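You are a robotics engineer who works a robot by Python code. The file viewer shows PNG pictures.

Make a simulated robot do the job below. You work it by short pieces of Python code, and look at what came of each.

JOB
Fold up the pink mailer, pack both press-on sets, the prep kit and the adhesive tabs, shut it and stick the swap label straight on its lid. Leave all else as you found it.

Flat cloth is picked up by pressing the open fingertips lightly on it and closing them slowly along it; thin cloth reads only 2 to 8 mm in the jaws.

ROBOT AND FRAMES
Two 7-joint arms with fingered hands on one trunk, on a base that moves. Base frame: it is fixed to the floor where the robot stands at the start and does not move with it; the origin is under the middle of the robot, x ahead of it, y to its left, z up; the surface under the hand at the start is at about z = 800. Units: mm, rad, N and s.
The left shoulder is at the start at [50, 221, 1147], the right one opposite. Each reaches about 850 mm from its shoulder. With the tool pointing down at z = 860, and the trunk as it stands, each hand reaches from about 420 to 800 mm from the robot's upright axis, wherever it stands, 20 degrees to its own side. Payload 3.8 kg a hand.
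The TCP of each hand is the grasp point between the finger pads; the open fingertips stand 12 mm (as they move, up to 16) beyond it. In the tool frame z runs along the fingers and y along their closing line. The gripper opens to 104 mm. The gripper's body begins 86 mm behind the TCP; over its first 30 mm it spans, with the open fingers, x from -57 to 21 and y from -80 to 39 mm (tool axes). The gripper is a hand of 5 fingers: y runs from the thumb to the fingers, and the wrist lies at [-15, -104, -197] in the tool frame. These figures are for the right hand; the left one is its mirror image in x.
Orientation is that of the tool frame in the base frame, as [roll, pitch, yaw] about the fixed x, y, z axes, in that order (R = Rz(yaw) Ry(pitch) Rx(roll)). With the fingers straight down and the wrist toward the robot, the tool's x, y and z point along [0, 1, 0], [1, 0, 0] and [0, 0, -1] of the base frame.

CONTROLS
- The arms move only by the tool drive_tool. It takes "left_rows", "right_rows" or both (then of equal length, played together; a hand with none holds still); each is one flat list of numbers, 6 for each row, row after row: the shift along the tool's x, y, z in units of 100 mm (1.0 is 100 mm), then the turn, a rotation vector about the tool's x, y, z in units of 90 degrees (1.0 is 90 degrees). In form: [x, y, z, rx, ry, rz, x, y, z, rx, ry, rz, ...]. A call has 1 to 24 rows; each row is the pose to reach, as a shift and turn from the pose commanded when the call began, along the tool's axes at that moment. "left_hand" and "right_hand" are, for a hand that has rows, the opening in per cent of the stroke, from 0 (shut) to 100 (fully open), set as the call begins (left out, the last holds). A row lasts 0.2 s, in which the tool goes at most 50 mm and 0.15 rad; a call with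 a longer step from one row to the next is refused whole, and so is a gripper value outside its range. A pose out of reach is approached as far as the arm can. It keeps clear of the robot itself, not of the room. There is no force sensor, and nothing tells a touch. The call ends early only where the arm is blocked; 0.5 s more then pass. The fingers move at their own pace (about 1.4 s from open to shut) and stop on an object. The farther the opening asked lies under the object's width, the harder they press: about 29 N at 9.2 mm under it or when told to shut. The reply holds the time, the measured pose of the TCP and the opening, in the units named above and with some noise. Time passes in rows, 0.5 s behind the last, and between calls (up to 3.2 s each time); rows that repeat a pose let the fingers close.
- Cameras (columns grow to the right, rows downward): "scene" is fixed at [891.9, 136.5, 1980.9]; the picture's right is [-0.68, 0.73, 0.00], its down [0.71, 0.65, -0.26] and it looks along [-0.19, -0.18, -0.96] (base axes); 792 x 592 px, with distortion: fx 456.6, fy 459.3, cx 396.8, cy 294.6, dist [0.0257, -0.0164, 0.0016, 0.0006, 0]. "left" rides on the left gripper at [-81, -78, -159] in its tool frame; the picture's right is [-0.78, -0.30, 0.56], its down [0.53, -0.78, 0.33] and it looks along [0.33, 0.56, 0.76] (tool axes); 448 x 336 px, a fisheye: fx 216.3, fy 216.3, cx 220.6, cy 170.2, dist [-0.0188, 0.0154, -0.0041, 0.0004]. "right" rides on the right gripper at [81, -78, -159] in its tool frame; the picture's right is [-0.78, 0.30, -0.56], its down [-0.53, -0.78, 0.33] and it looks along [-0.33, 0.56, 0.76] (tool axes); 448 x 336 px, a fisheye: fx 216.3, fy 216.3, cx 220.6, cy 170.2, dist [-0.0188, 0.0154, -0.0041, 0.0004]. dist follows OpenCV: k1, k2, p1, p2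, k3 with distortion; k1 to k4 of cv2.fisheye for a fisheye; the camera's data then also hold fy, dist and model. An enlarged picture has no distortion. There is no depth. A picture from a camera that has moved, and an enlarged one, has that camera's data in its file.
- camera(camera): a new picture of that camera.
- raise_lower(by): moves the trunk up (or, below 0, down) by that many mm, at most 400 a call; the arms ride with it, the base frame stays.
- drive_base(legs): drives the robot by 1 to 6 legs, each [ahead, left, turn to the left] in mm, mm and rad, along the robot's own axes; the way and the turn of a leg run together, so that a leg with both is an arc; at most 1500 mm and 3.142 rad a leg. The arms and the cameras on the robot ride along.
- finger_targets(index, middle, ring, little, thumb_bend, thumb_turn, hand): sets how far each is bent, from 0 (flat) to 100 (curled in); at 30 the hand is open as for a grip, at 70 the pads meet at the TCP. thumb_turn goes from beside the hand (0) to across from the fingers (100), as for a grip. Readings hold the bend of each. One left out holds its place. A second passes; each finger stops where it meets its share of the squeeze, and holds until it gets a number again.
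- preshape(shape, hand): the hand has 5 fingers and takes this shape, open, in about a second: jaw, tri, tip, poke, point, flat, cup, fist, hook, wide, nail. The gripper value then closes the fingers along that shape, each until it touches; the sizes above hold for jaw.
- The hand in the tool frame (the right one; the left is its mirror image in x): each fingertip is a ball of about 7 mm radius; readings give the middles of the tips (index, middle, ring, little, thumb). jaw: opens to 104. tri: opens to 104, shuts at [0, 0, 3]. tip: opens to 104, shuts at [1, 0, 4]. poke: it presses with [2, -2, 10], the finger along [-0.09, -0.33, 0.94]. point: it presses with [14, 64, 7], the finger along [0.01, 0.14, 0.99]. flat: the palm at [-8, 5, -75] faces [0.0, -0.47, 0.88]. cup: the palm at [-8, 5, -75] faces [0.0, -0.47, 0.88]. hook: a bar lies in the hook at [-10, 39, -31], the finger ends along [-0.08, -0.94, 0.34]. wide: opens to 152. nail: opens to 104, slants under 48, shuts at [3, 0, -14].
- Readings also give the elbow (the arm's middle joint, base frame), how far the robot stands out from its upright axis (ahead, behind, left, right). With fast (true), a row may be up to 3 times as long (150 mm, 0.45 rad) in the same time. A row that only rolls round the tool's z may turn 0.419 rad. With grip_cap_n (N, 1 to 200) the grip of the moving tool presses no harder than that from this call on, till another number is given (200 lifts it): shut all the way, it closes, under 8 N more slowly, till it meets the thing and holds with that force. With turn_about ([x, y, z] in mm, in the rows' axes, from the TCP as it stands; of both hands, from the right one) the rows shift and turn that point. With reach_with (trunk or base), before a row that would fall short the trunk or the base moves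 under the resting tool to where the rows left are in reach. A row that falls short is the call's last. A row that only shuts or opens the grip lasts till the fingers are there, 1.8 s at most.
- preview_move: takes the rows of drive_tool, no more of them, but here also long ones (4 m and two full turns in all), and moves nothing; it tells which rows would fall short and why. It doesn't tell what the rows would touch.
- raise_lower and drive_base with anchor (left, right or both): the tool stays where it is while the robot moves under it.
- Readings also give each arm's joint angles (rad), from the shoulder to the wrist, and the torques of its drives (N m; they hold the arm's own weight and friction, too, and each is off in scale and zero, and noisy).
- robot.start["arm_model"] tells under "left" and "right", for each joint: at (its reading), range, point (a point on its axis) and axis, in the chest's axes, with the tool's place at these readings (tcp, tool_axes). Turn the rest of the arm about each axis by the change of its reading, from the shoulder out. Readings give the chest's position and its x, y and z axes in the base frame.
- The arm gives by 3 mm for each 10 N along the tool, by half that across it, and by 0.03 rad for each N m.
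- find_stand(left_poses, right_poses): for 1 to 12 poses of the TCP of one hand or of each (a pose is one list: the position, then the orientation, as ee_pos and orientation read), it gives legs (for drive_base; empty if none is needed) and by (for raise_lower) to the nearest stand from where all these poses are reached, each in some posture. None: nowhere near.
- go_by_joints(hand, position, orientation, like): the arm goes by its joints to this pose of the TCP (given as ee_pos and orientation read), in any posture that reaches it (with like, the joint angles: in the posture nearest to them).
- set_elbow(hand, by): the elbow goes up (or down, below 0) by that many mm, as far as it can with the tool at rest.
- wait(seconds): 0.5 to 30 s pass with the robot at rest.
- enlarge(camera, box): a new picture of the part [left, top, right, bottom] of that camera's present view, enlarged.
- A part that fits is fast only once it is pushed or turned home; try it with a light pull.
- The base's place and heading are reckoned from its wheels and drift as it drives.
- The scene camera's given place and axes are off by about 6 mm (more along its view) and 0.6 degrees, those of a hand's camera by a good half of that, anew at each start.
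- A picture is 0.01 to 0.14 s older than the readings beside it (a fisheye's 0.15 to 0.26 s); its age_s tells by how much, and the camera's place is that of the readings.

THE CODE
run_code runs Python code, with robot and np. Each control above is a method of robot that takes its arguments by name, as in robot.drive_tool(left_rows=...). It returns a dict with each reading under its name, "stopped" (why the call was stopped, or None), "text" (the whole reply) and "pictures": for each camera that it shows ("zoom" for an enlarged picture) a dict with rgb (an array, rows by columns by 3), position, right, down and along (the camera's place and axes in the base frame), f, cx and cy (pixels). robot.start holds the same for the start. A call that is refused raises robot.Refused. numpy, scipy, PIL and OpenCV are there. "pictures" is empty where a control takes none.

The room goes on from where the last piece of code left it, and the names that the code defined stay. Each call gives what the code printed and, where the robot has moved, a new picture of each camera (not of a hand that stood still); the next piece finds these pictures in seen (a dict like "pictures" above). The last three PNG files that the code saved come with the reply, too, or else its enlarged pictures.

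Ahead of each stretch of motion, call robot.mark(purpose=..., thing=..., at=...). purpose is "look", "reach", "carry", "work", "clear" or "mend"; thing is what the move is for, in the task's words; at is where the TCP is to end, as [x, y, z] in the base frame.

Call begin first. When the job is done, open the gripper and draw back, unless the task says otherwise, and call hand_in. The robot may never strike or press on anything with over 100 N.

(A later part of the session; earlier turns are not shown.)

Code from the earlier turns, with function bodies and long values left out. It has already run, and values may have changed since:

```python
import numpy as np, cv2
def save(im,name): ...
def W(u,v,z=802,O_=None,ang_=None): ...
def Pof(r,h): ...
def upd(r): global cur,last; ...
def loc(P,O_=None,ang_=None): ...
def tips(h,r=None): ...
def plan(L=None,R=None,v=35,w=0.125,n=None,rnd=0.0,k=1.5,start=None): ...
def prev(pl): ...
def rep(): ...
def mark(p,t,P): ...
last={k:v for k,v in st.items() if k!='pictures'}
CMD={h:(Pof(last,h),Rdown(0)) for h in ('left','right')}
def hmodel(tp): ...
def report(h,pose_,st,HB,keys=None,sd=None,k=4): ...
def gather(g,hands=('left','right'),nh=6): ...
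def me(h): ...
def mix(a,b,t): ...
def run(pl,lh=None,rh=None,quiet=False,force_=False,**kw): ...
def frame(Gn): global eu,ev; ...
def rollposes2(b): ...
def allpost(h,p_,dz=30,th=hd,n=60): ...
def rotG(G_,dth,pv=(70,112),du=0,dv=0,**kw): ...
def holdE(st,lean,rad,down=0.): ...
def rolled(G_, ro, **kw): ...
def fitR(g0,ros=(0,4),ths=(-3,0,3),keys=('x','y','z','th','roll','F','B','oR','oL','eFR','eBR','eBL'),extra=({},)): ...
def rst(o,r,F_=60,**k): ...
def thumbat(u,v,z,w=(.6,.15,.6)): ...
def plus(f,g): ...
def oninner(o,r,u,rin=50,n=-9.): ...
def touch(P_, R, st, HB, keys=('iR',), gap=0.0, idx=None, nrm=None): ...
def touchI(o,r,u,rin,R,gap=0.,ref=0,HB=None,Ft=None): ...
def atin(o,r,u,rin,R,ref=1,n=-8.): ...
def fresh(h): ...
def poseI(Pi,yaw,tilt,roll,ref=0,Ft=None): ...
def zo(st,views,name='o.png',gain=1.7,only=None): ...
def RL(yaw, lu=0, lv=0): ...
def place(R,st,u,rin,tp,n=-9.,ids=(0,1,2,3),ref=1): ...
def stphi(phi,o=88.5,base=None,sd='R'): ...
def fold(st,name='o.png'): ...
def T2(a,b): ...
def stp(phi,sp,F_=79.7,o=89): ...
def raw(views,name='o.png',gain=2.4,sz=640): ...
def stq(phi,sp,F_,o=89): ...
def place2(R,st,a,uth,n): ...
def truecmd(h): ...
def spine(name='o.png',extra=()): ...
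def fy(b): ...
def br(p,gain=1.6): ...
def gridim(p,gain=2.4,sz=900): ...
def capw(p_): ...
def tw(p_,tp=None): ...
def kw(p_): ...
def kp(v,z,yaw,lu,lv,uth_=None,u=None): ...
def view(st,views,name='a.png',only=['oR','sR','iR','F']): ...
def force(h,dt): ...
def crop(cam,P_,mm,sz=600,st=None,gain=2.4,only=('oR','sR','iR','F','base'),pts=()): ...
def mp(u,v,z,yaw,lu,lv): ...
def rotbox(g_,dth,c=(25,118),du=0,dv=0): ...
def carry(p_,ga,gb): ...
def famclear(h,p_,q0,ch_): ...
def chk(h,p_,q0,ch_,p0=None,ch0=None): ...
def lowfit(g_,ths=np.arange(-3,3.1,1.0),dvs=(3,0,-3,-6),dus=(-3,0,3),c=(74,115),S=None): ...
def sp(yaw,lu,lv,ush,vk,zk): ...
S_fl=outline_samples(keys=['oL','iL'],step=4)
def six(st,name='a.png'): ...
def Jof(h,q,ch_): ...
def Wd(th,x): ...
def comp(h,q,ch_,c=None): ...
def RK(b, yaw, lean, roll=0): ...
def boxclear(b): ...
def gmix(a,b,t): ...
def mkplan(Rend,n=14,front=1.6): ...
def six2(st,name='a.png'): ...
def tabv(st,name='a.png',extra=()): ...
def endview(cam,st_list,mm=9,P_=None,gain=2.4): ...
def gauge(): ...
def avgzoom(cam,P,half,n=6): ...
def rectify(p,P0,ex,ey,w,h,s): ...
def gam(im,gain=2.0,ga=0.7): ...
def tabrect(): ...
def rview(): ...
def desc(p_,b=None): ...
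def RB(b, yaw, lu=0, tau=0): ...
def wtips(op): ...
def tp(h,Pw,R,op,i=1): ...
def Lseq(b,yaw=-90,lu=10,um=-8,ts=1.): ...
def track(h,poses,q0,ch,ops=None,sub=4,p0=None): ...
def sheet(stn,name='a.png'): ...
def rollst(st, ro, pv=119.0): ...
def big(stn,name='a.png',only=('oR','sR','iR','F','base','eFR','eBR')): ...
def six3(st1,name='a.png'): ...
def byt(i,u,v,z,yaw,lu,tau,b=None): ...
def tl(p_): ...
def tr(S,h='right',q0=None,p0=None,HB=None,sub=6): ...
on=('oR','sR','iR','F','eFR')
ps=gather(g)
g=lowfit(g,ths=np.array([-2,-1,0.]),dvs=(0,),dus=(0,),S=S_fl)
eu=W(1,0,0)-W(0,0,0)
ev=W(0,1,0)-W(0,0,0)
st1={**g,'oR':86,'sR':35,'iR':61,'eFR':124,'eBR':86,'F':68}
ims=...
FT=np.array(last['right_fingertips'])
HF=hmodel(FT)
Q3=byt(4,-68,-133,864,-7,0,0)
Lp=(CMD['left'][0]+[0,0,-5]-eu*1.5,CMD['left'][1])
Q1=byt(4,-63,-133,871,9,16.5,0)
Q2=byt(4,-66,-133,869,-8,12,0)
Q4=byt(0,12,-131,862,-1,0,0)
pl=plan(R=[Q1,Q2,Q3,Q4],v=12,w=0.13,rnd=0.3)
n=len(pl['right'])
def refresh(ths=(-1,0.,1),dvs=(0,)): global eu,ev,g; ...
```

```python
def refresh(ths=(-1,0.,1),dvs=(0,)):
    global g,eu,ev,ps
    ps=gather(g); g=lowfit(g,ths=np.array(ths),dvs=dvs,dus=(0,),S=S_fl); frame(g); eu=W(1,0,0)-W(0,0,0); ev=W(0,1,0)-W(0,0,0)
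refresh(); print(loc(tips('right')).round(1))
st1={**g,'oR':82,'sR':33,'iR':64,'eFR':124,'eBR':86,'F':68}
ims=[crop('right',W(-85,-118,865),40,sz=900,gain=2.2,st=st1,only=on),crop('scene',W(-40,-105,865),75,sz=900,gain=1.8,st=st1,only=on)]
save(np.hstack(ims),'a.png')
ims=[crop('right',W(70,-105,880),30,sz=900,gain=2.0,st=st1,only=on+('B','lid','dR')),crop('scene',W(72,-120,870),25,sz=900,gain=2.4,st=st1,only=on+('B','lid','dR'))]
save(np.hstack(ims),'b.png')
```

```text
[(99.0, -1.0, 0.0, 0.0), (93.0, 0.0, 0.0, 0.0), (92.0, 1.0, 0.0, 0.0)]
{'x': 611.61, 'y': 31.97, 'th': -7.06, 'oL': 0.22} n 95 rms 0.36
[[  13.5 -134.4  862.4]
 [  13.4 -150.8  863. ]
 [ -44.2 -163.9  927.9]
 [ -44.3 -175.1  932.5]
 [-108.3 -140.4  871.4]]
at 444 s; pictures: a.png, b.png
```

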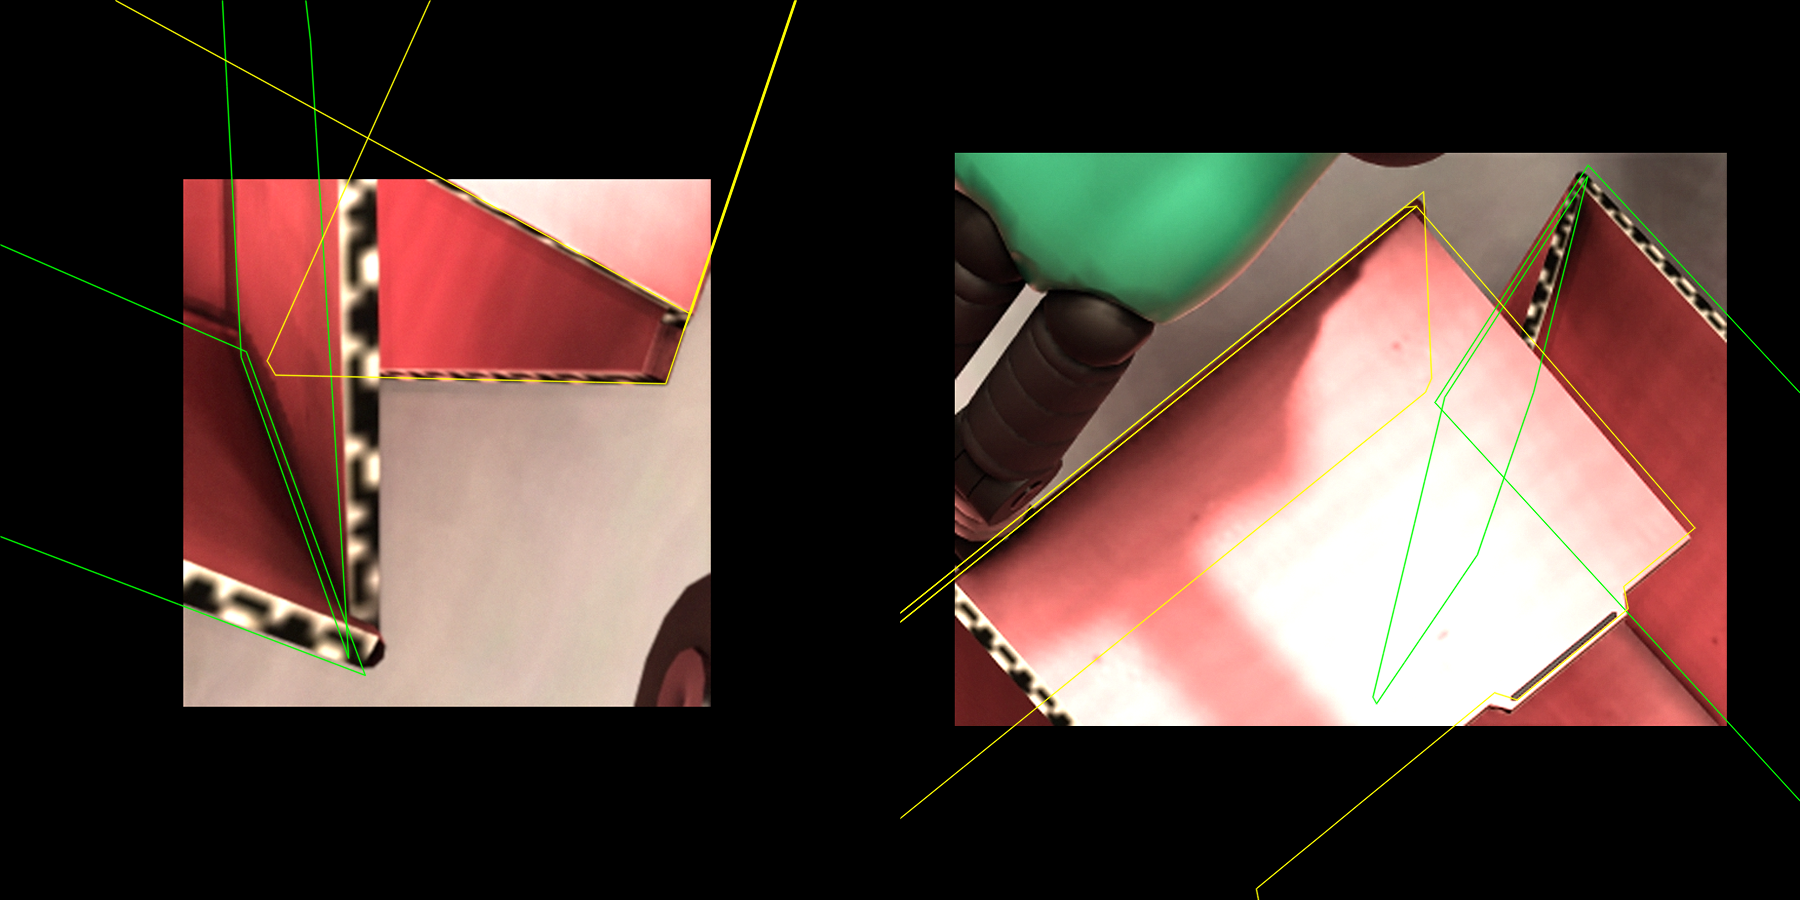

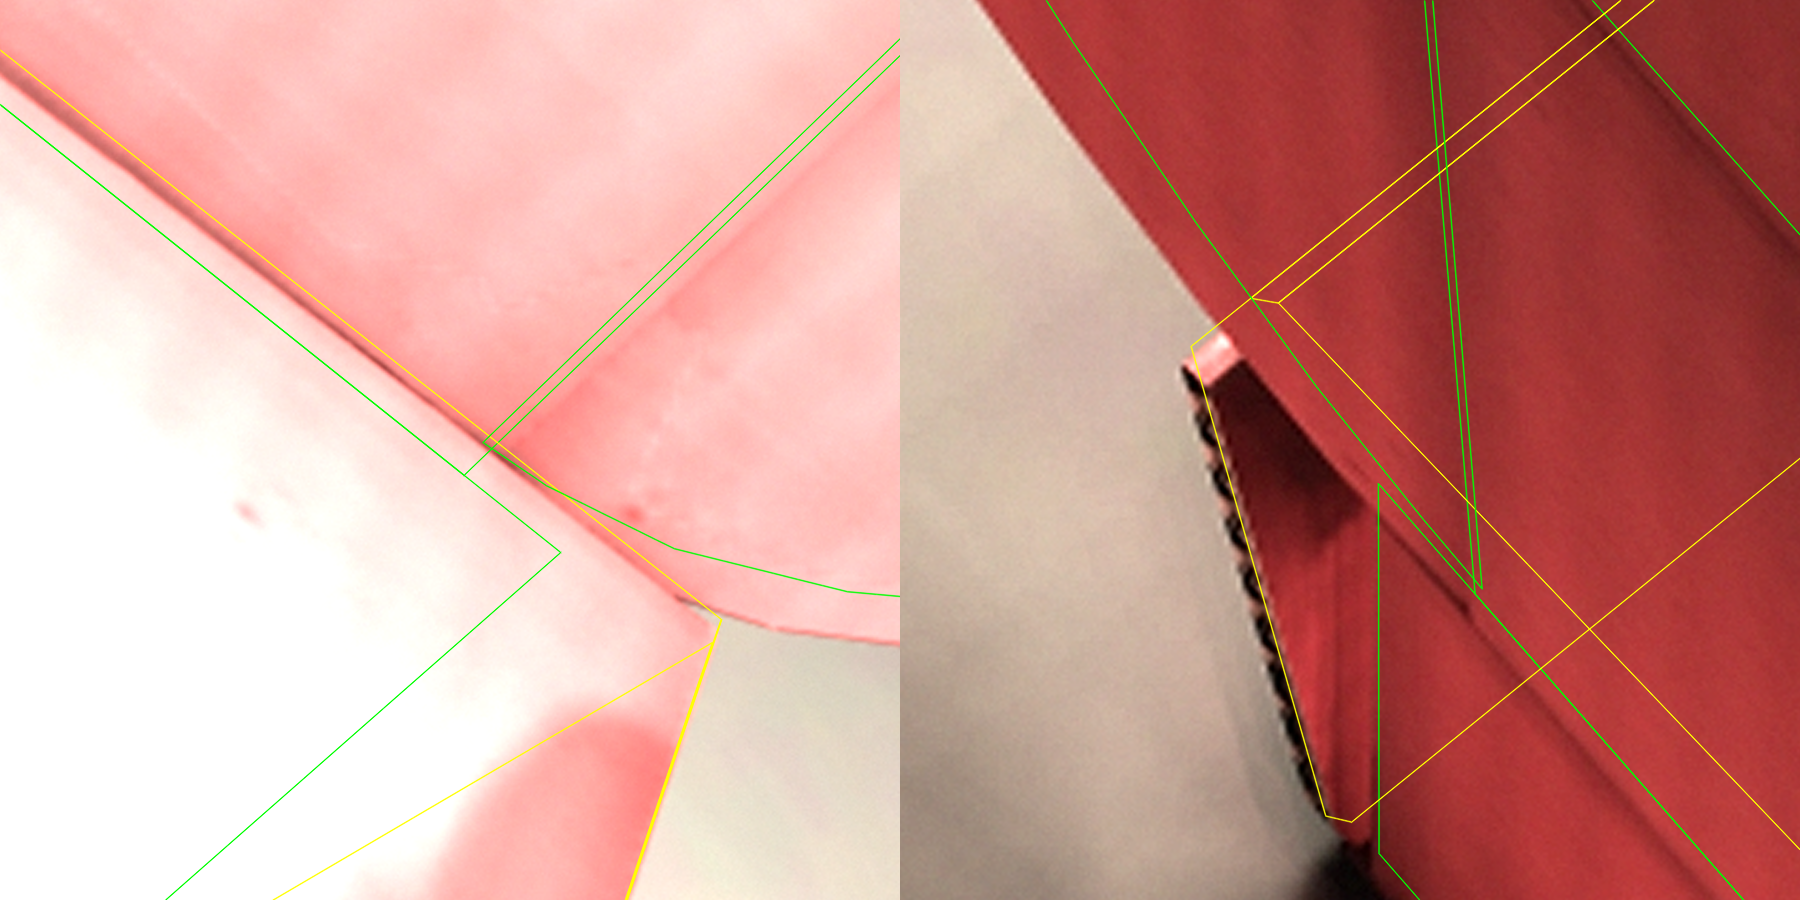

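```python
FT=np.array(last['right_fingertips']); HF=hmodel(FT)
Q5=byt(0,4,-142,868,-3,4,0)
run(plan(R=[Q5],n=2)); print(loc(tips('right')).round(1))
ims=[crop('right',W(-85,-118,865),40,sz=900,gain=2.2,st=st1,only=on),crop('scene',W(-40,-105,865),75,sz=900,gain=1.8,st=st1,only=on)]
save(np.hstack(ims),'a.png')
```

```text
L loc [ 13.1 120.5 829.4] dev [ 2.6  0.5 14.1] drot [-0.6 -1.   0.5] open 0.0 q [ 0.67  0.98 -0.82  1.11  2.07 -0.95 -2.26] elb [ 299.  369. 1107.]
R loc [ -41.1 -145.5  869.3] dev [ 1.2 -0.7  0.4] drot [ 0.2  0.1 -0. ] open 109.6 q [ 1.32  0.11 -1.73  1.26 -2.52  1.   -1.82] elb [ 206. -316. 1151.]
  sign clr 46 chest [-17.6, 4.0, 1245.4] t 445.4 stopped None
[[   5.9 -141.1  867.8]
 [   4.5 -159.1  868.8]
 [ -57.3 -170.3  930.1]
 [ -58.1 -181.5  934.7]
 [-118.1 -145.   870.6]]
at 445 s; pictures: scene, right, a.png
```

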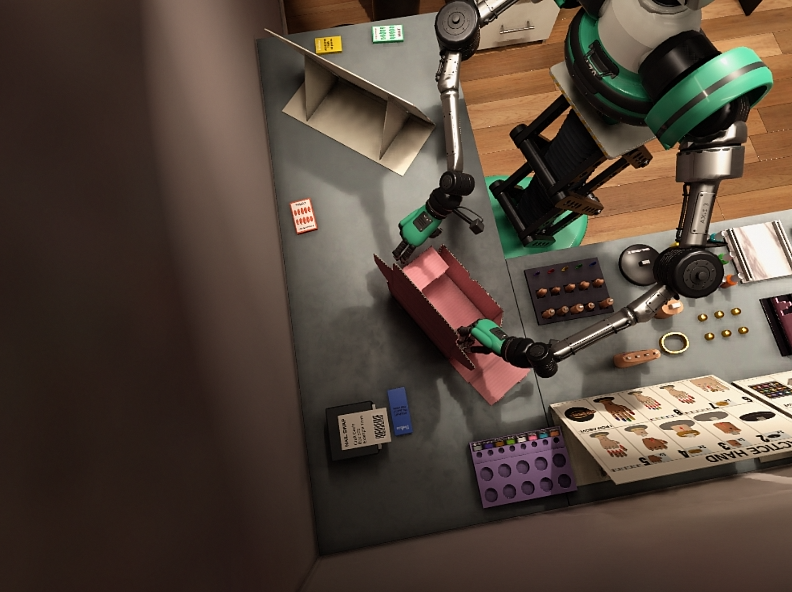

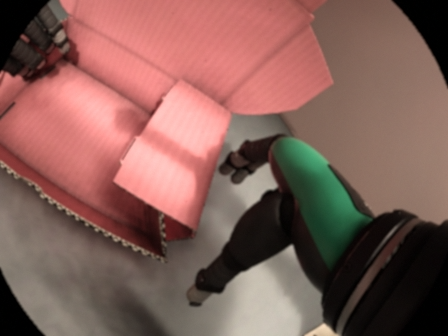

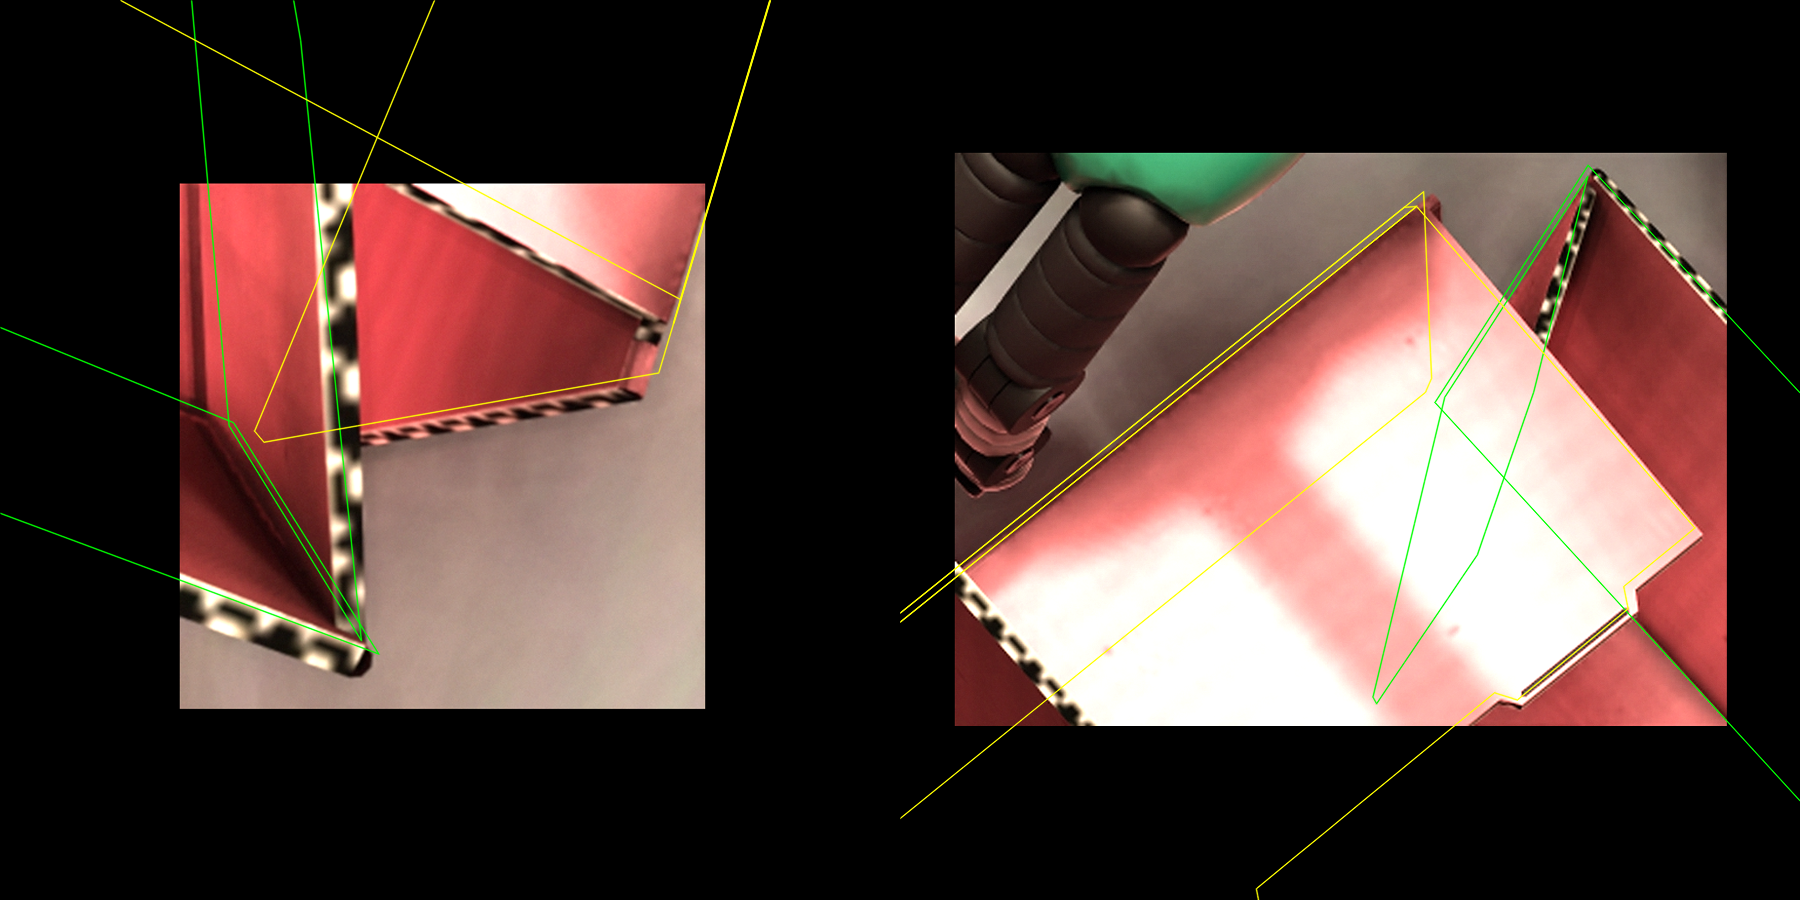

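```python
refresh(ths=(-1.5,-0.7,0))
st1={**g,'oR':82,'sR':33,'iR':64,'eFR':124,'eBR':86,'F':68}
Q6=byt(1,2,-152,895,-2,12,2); Q7=byt(1,0,-115,895,0,13,3); Q8=byt(1,0,-92,892,0,14,4)
print([tl(p_) for p_ in (Q6,Q7,Q8)]); print(*tr([Q6,Q7,Q8]))
pl=plan(R=[Q6,Q7,Q8],v=22,w=0.13,rnd=0.3); prev(pl)
for p_ in pl['right']: print(tl(p_),report('right',p_,st1,HF,k=3))
```

```text
[(109.0, -1.5, 0.0, 0.0), (106.0, 0.0, 0.0, 0.0), (101.0, -0.7, 0.0, 0.0)]
{'x': 610.49, 'y': 32.42, 'th': -7.54, 'oL': 0.28} n 101 rms 0.23
[[[3, -136, 894], [2, -152, 895], [-119, -139, 878]], [[0, -99, 894], [0, -115, 895], [-121, -106, 876]], [[0, -76, 890], [0, -92, 892], [-120, -83, 871]]]
['e0 m0.14 c54', 'e0 m0.12 c67', 'e0 m0.10 c82'] [ 1.3  -0.06 -1.79  1.24 -2.76  1.11 -1.66] [ 214. -271. 1148.]
PREVIEW every row is in reach
right fingertips at the last pose, as now bent (base frame): [[602.0, -42.0, 890.0], [598.0, -59.0, 891.0], [527.0, -59.0, 943.0], [524.0, -69.0, 948.0], [478.0, -34.0, 872.0]]
[[5, -141, 875], [5, -157, 875], [-117, -144, 872]] ['0:oR 3', '10:sR 4', '9:iR 10']
[[3, -135, 891], [2, -151, 892], [-118, -139, 877]] ['0:iR 4', '10:iR 12', '1:sR 18']
[[1, -118, 894], [1, -134, 895], [-120, -123, 877]] ['0:iR 3', '1:iR 6', '4:F 11']
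[[0, -99, 893], [0, -115, 895], [-121, -106, 876]] ['0:iR 2', '1:iR 4', '4:F 10']
[[0, -82, 891], [0, -98, 893], [-120, -89, 872]] ['0:iR -0', '1:iR 2', '4:F 10']
[[0, -76, 890], [0, -92, 892], [-120, -83, 871]] ['0:iR -1', '1:iR 1', '10:iR 9']
at 445 s; pictures: scene, 5202_zoom.png, 5203_zoom.png, 5204_zoom.png
```

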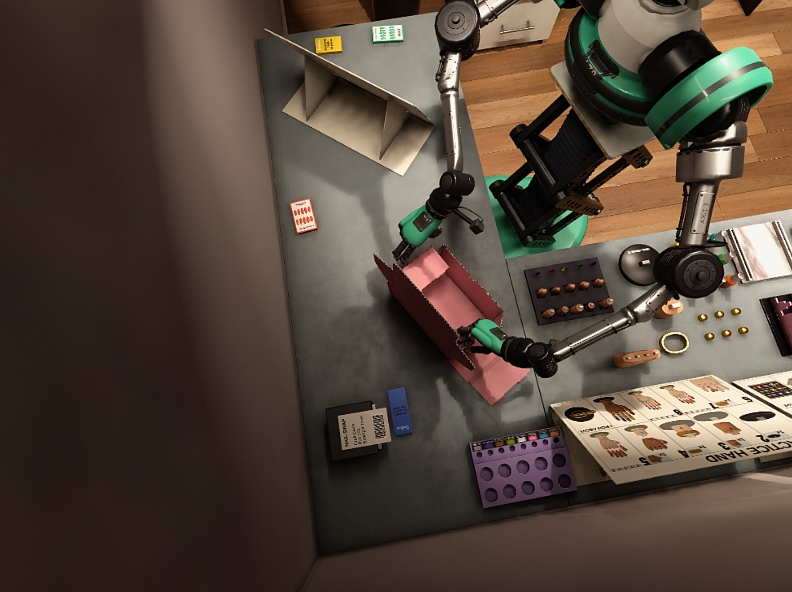

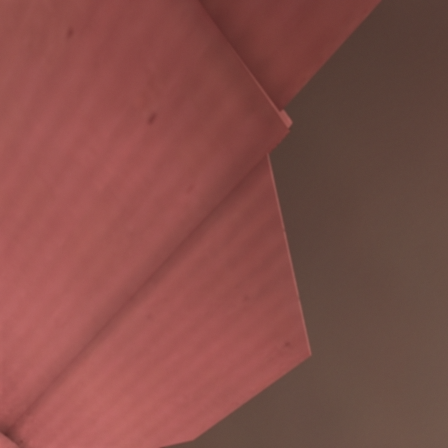

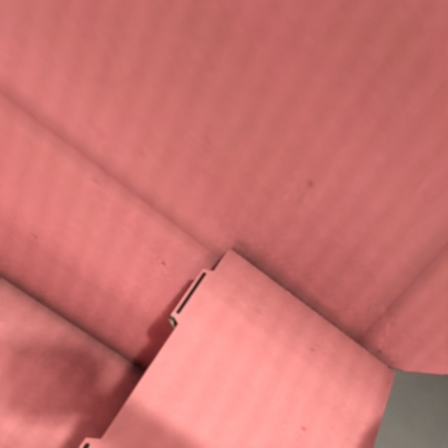

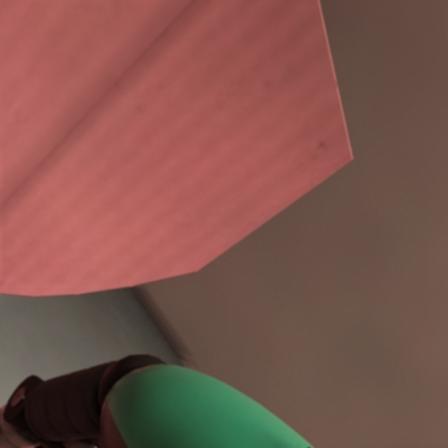

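```python
Q8=byt(1,2,-90,892,7,17.5,6)
print(tl(Q8),*tr([Q6,Q7,Q8]))
pl=plan(R=[Q6,Q7,Q8],v=22,w=0.13,rnd=0.3); r=prev(pl)
assert 'every row is in reach' in r['text']
mark('reach','front wall of the pink mailer',Q8[0])
run(pl)
mark('work','front wall of the pink mailer',Q8[0])
r=upd(robot.finger_targets(thumb_bend=38,hand='right')); print(last['right_bend'],last['right_fingertips'],loc(tips('right')).round(1))
st1={**g,'oR':82,'sR':33,'iR':64,'eFR':90,'eBR':86,'F':86}
ims=[crop('left',W(-60,-110,860),45,sz=900,gain=2.2,st=st1,only=on),crop('scene',W(-50,-60,865),75,sz=900,gain=1.8,st=st1,only=on)]
save(np.hstack(ims),'a.png')
```

```text
[[1, -74, 889], [2, -90, 892], [-117, -96, 865]] ['e0 m0.14 c54', 'e0 m0.12 c67', 'e0 m0.04 c77'] [ 1.32 -0.03 -1.84  1.28 -2.82  1.06 -1.69] [ 213. -279. 1151.]
PREVIEW every row is in reach
right fingertips at the last pose, as now bent (base frame): [[602.0, -40.0, 889.0], [600.0, -57.0, 891.0], [527.0, -61.0, 940.0], [525.0, -72.0, 946.0], [480.0, -47.0, 865.0]]
L loc [ 13.2 120.3 829.4] dev [ 2.6  0.6 14.1] drot [-0.6 -1.   0.5] open 0.0 q [ 0.67  0.98 -0.82  1.11  2.07 -0.95 -2.26] elb [ 299.  369. 1107.]
R loc [-44.1 -83.4 879.5] dev [-0.2  0.8 -1.1] drot [-0.2 -0.  -0.1] open 109.6 q [ 1.31 -0.03 -1.83  1.28 -2.83  1.06 -1.7 ] elb [ 212. -278. 1145.]
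  sign clr 77 chest [-17.4, 4.1, 1244.9] t 447.1 stopped None
[40.0, 40.0, 100.0, 100.0, 38.0, 98.0] [[6.9, 46.5, 4.7], [-11.2, 46.2, 3.5], [-25.2, -10.7, -61.8], [-36.4, -10.6, -66.5], [0.0, -54.9, 1.8]] [[  -1.2  -73.2  887.8]
 [  -0.3  -91.   891.4]
 [ -72.8 -104.7  938.9]
 [ -73.2 -115.3  944.9]
 [ -97.9  -91.9  862.5]]
at 449 s; pictures: scene, right, a.png
```

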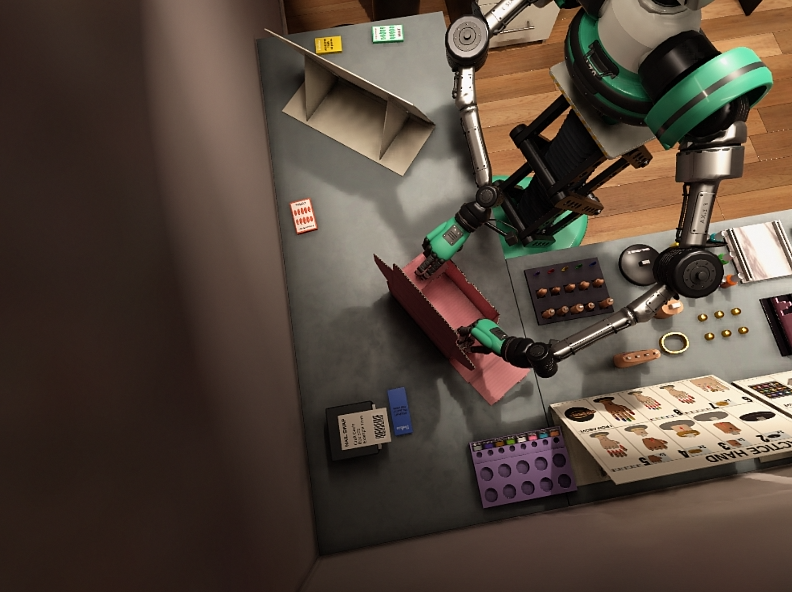

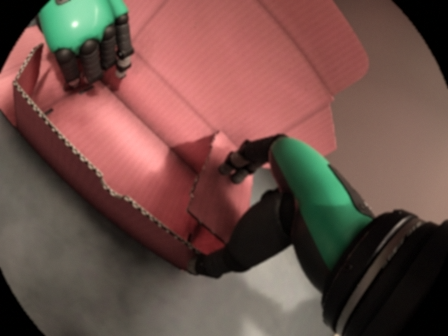

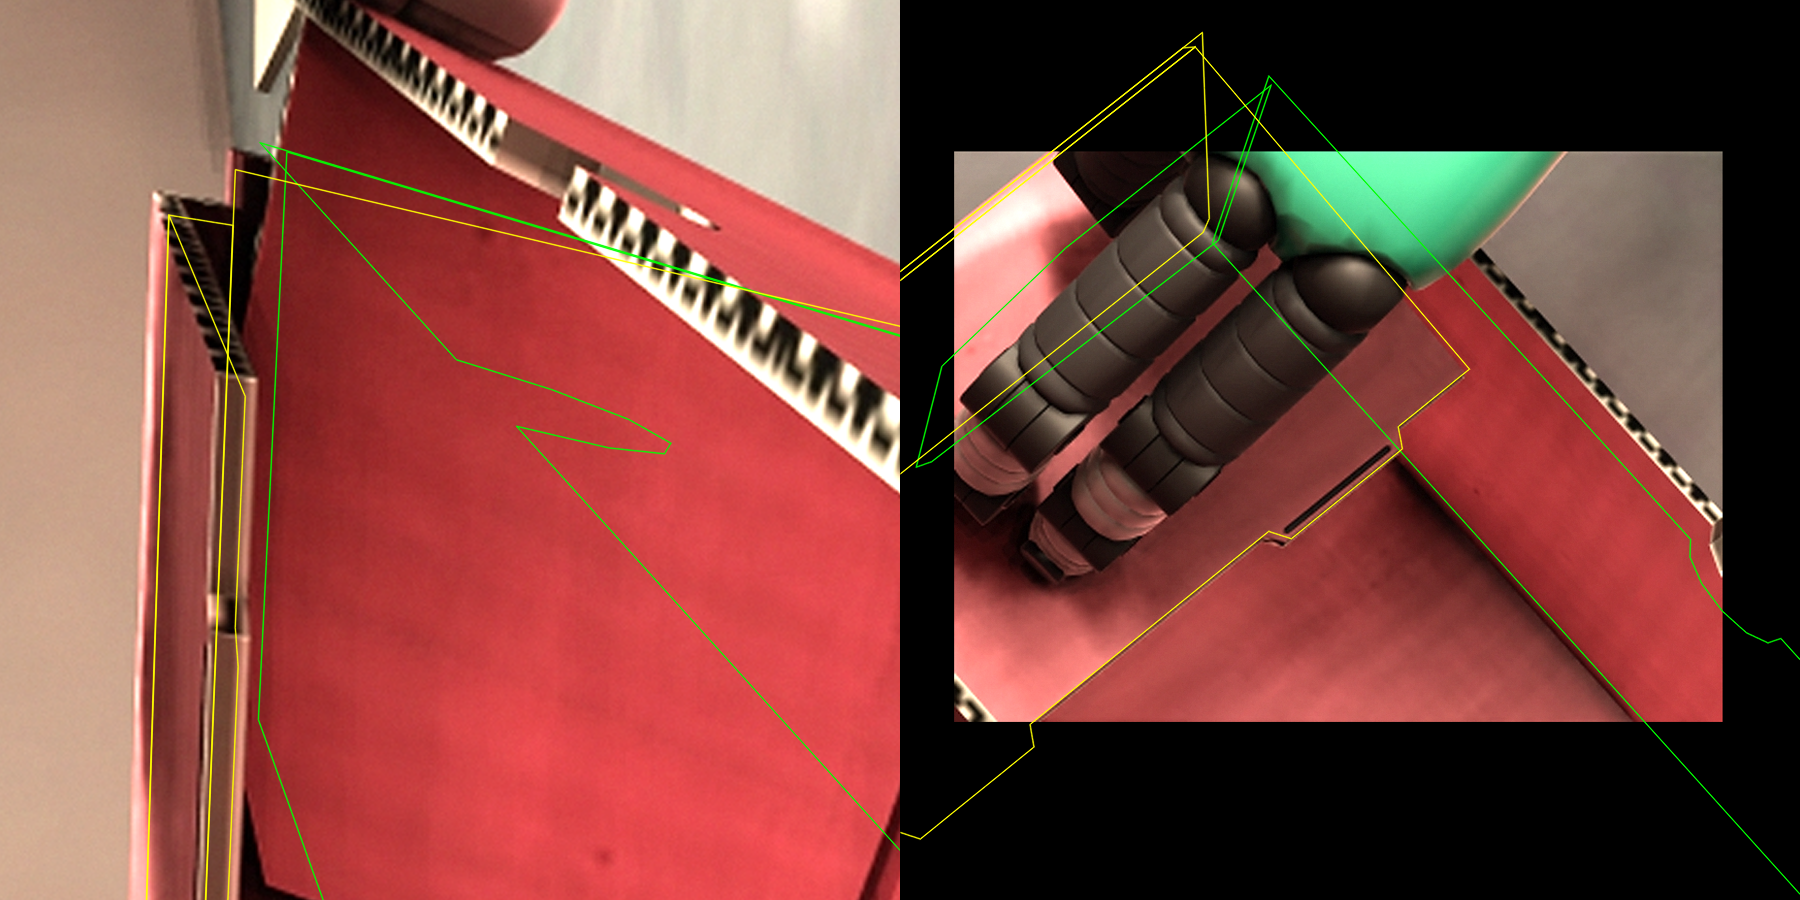

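```python
FT=np.array(last['right_fingertips']); HF=hmodel(FT)
Q9=byt(4,-86,-92,862.5,7,17.5,6); Q10=byt(4,-85.5,-91,859,7,5,4)
print(tl(Q9),tl(Q10),*tr([Q9,Q10]))
mark('work','right side wall of the pink mailer',Q10[0])
run(plan(R=[Q9,Q10],v=8,w=0.07,rnd=0.3))
refresh(); print(loc(tips('right')).round(1))
st1={**g,'oR':85,'sR':35,'iR':95,'eFR':88,'eBR':87,'F':86}
ims=[crop('left',W(-50,-110,860),45,sz=900,gain=2.2,st=st1,only=on),crop('right',W(-70,-85,860),45,sz=900,gain=2.0,st=st1,only=on)]
save(np.hstack(ims),'a.png')
ims=[crop('scene',W(-20,-85,860),55,sz=900,gain=2.0,st=st1,only=on),crop('scene',W(72,-120,870),25,sz=900,gain=2.4,st=st1,only=on+('B','lid','dR'))]
save(np.hstack(ims),'b.png')
```

```text
[[11, -73, 888], [12, -91, 891], [-86, -92, 862]] [[14, -72, 863], [16, -90, 866], [-86, -91, 859]] ['e0 m0.04 c76', 'e0 m0.30 c77'] [ 1.31 -0.1  -1.75  1.04 -2.5   0.95 -1.99] [ 217. -258. 1151.]
L loc [ 13.2 120.1 829.6] dev [ 2.5  0.5 14.3] drot [-0.6 -1.   0.6] open 0.0 q [ 0.67  0.98 -0.82  1.1   2.07 -0.95 -2.26] elb [ 300.  369. 1105.]
R loc [-31.7 -83.1 870.3] dev [-0.3  1.1  5.2] drot [-0.1 -0.8  0.5] open 83.0 q [ 1.28 -0.09 -1.7   1.07 -2.56  0.97 -2.01] elb [ 214. -263. 1144.]
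  sign clr 75 chest [-17.5, 4.1, 1245.4] t 450.2 stopped None
[(102.0, -1.0, 0.0, 0.0), (96.0, 0.0, 0.0, 0.0), (96.0, 1.0, 0.0, 0.0)]
{'x': 608.33, 'y': 32.62, 'th': -8.07, 'oL': 1.57} n 118 rms 1.07
[[  17.   -71.2  870.1]
 [  18.7  -88.1  872. ]
 [ -42.3 -105.4  932.7]
 [ -41.2 -116.1  938.3]
 [ -80.1  -89.7  863.7]]
at 450 s; pictures: scene, right, a.png, b.png
```

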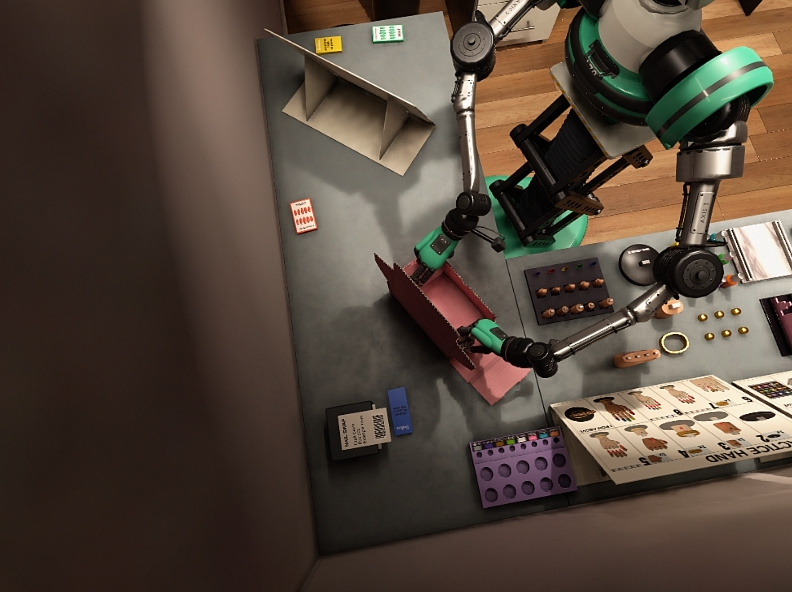

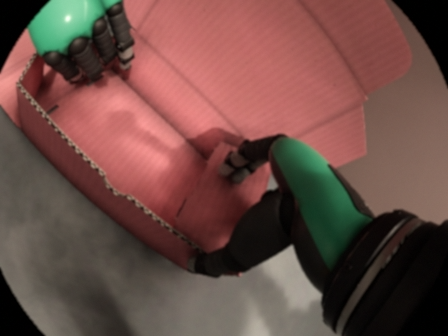

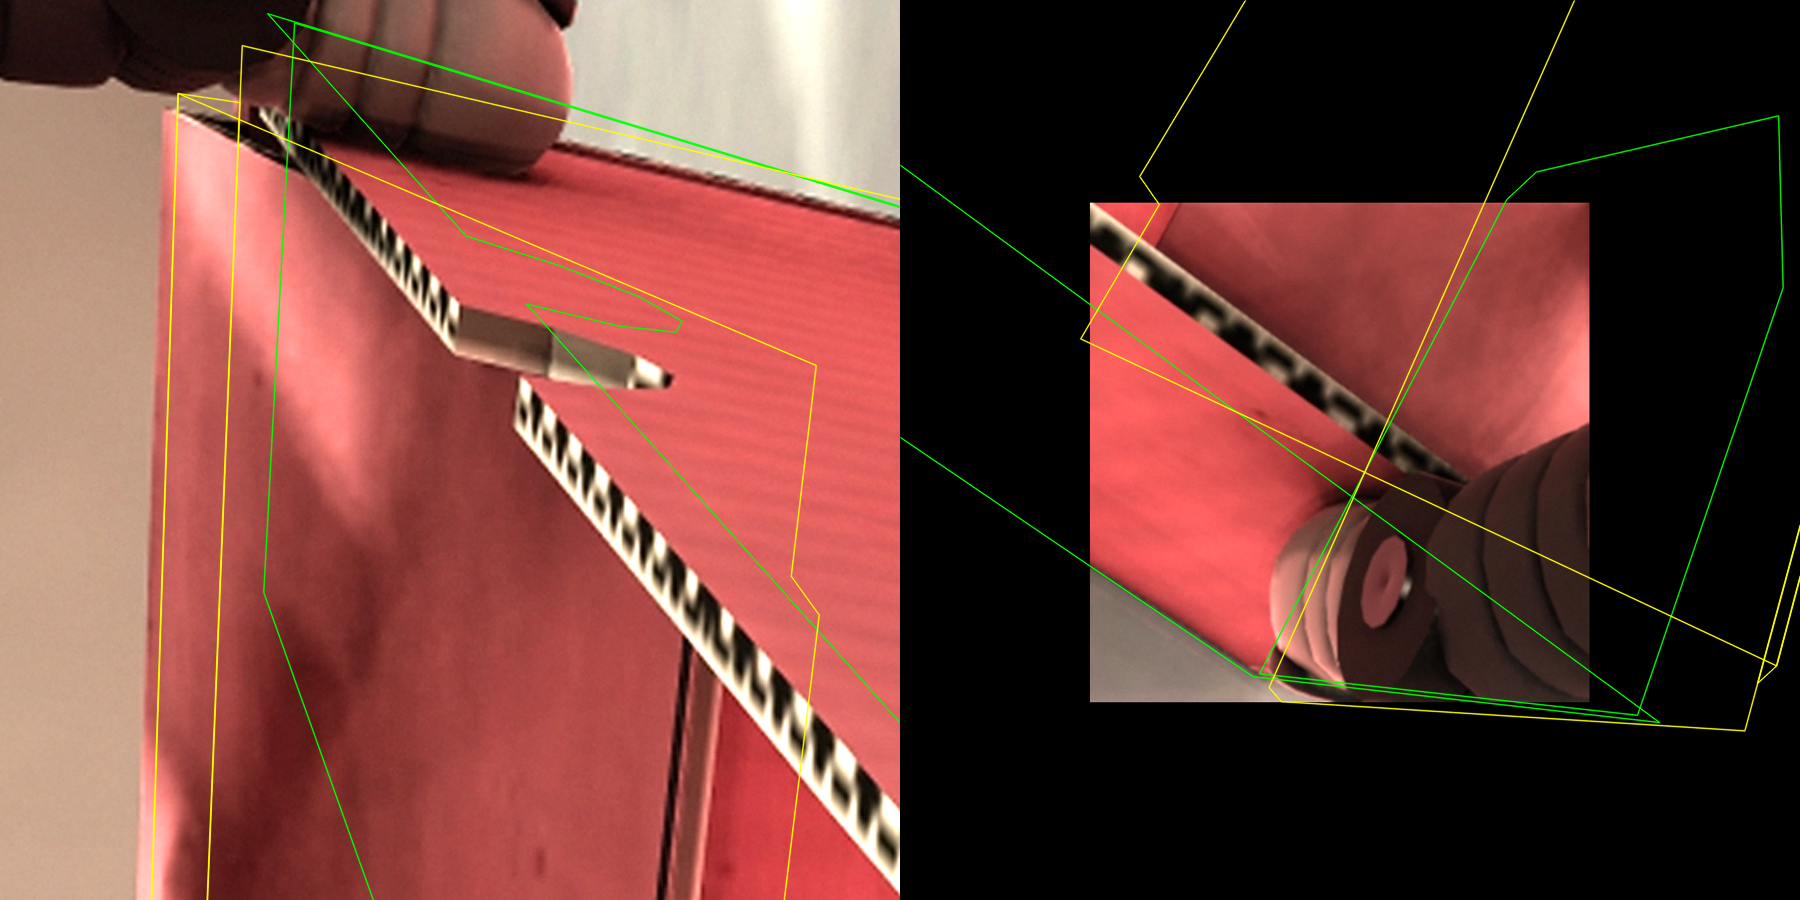

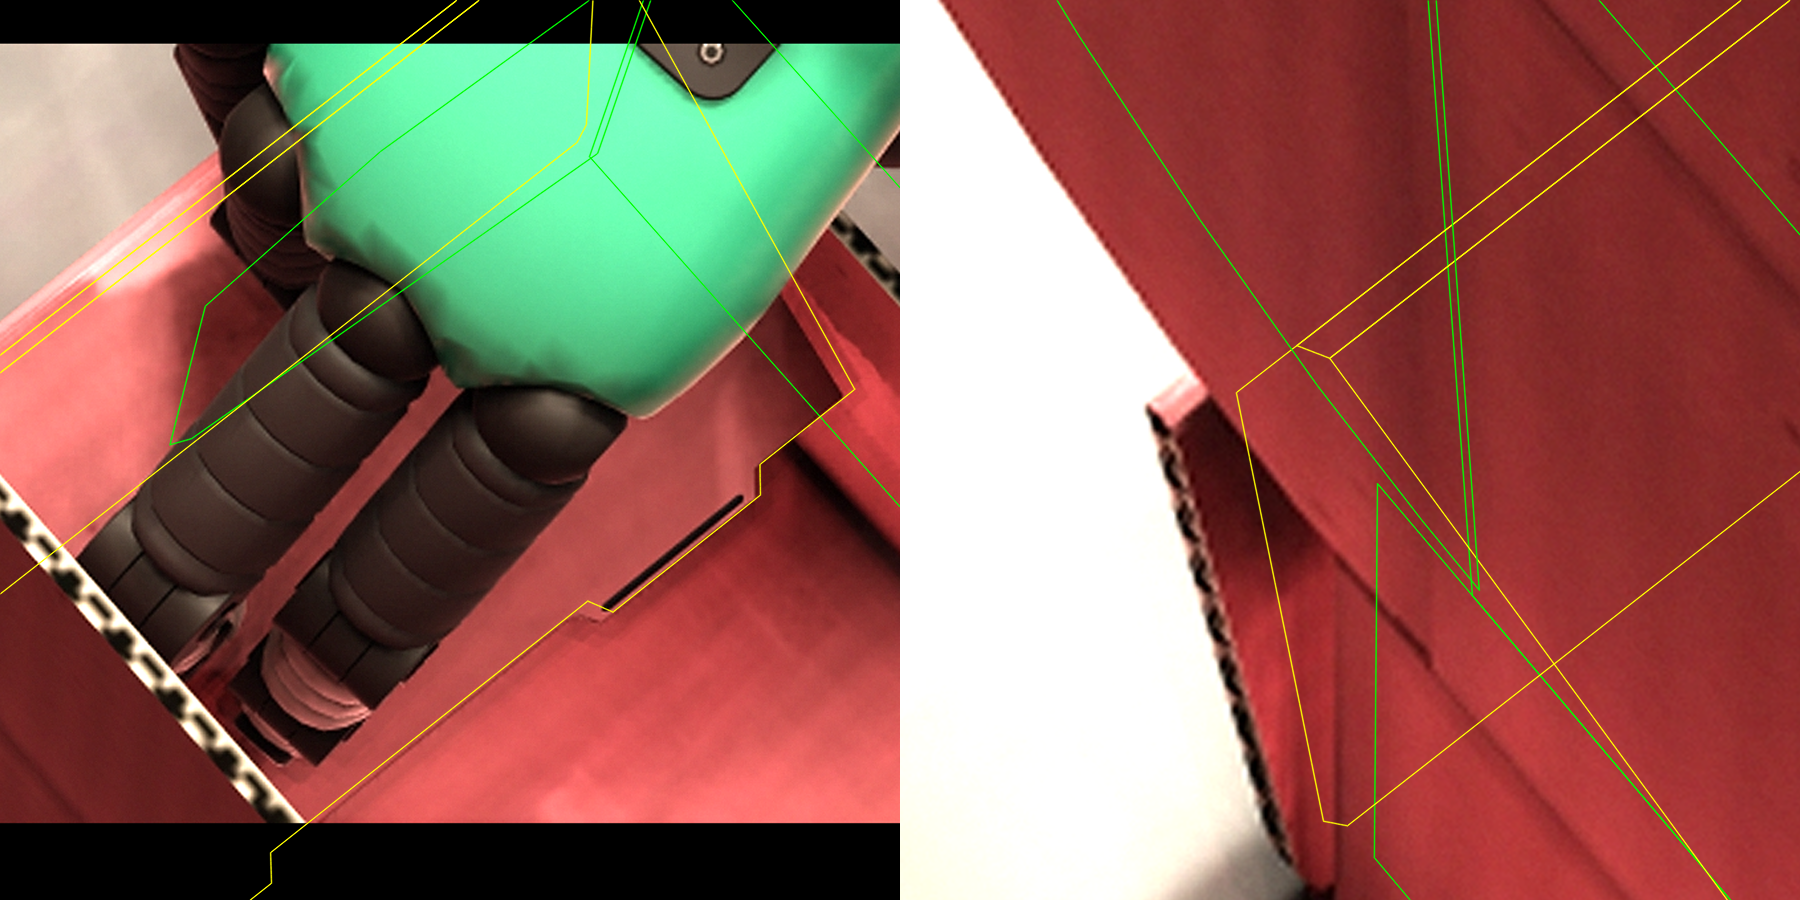

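```python
g.update(x=610.9,y=32.2,th=-7.45); frame(g); eu=W(1,0,0)-W(0,0,0); ev=W(0,1,0)-W(0,0,0)
print(loc(tips('right')).round(1),loc(Pof(last,'left')))
Pm=Pof(last,'left'); Lu=(np.array([Pm[0],Pm[1],832.6])+eu*1.2,CMD['left'][1])
Q11=byt(4,-85,-95,853,5,3,6); print(tl(Q11),*tr([Q11]))
pl={'left':[mix(CMD['left'],Lu,t) for t in (.45,.9,1,1,1)],'right':[mix(CMD['right'],Q11,t) for t in (0,0.05,.35,.75,1)]}
mark('work','right side wall of the pink mailer',Q11[0])
run(pl)
print(loc(tips('right')).round(1))
st1={**g,'oR':88,'sR':50,'iR':100,'eFR':89,'eBR':88,'F':88,'B':89}
ims=[crop('left',W(-50,-110,860),45,sz=900,gain=2.2,st=st1,only=on),crop('right',W(-70,-85,860),45,sz=900,gain=2.0,st=st1,only=on)]
save(np.hstack(ims),'a.png')
ims=[crop('scene',W(-20,-85,860),55,sz=900,gain=2.0,st=st1,only=on),crop('scene',W(72,-120,870),25,sz=900,gain=2.4,st=st1,only=on+('B','lid','dR'))]
save(np.hstack(ims),'b.png')
```

```text
[[  13.6  -71.3  870.1]
 [  15.1  -88.2  872. ]
 [ -46.  -104.9  932.7]
 [ -45.  -115.6  938.3]
 [ -83.7  -88.7  863.7]] [ 12.91 120.29 829.6 ]
[[16, -80, 854], [17, -98, 857], [-85, -95, 853]] ['e0 m0.27 c81'] [ 1.26 -0.14 -1.7   0.97 -2.51  1.   -2.05] [ 215. -247. 1141.]
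L loc [ 12.7 121.6 833.4] dev [-1.4  1.3  0.8] drot [-0.1 -0.1  0. ] open 0.0 q [ 0.7   0.99 -0.87  1.11  2.08 -0.96 -2.24] elb [ 302.  369. 1114.]
R loc [-30.9 -82.5 866.6] dev [-0.4  7.6  9.4] drot [ 0.  -1.7  1.1] open 84.0 q [ 1.28 -0.13 -1.7   1.01 -2.54  1.   -2.03] elb [ 218. -250. 1146.]
  sign clr 85 chest [-16.4, 7.2, 1246.4] t 451.7 stopped None
[[  15.2  -72.2  865.3]
 [  14.9  -88.3  869.1]
 [ -44.2 -102.4  929.8]
 [ -43.4 -113.1  935.7]
 [ -84.   -86.8  861.3]]
at 452 s; pictures: scene, left, a.png, b.png
```

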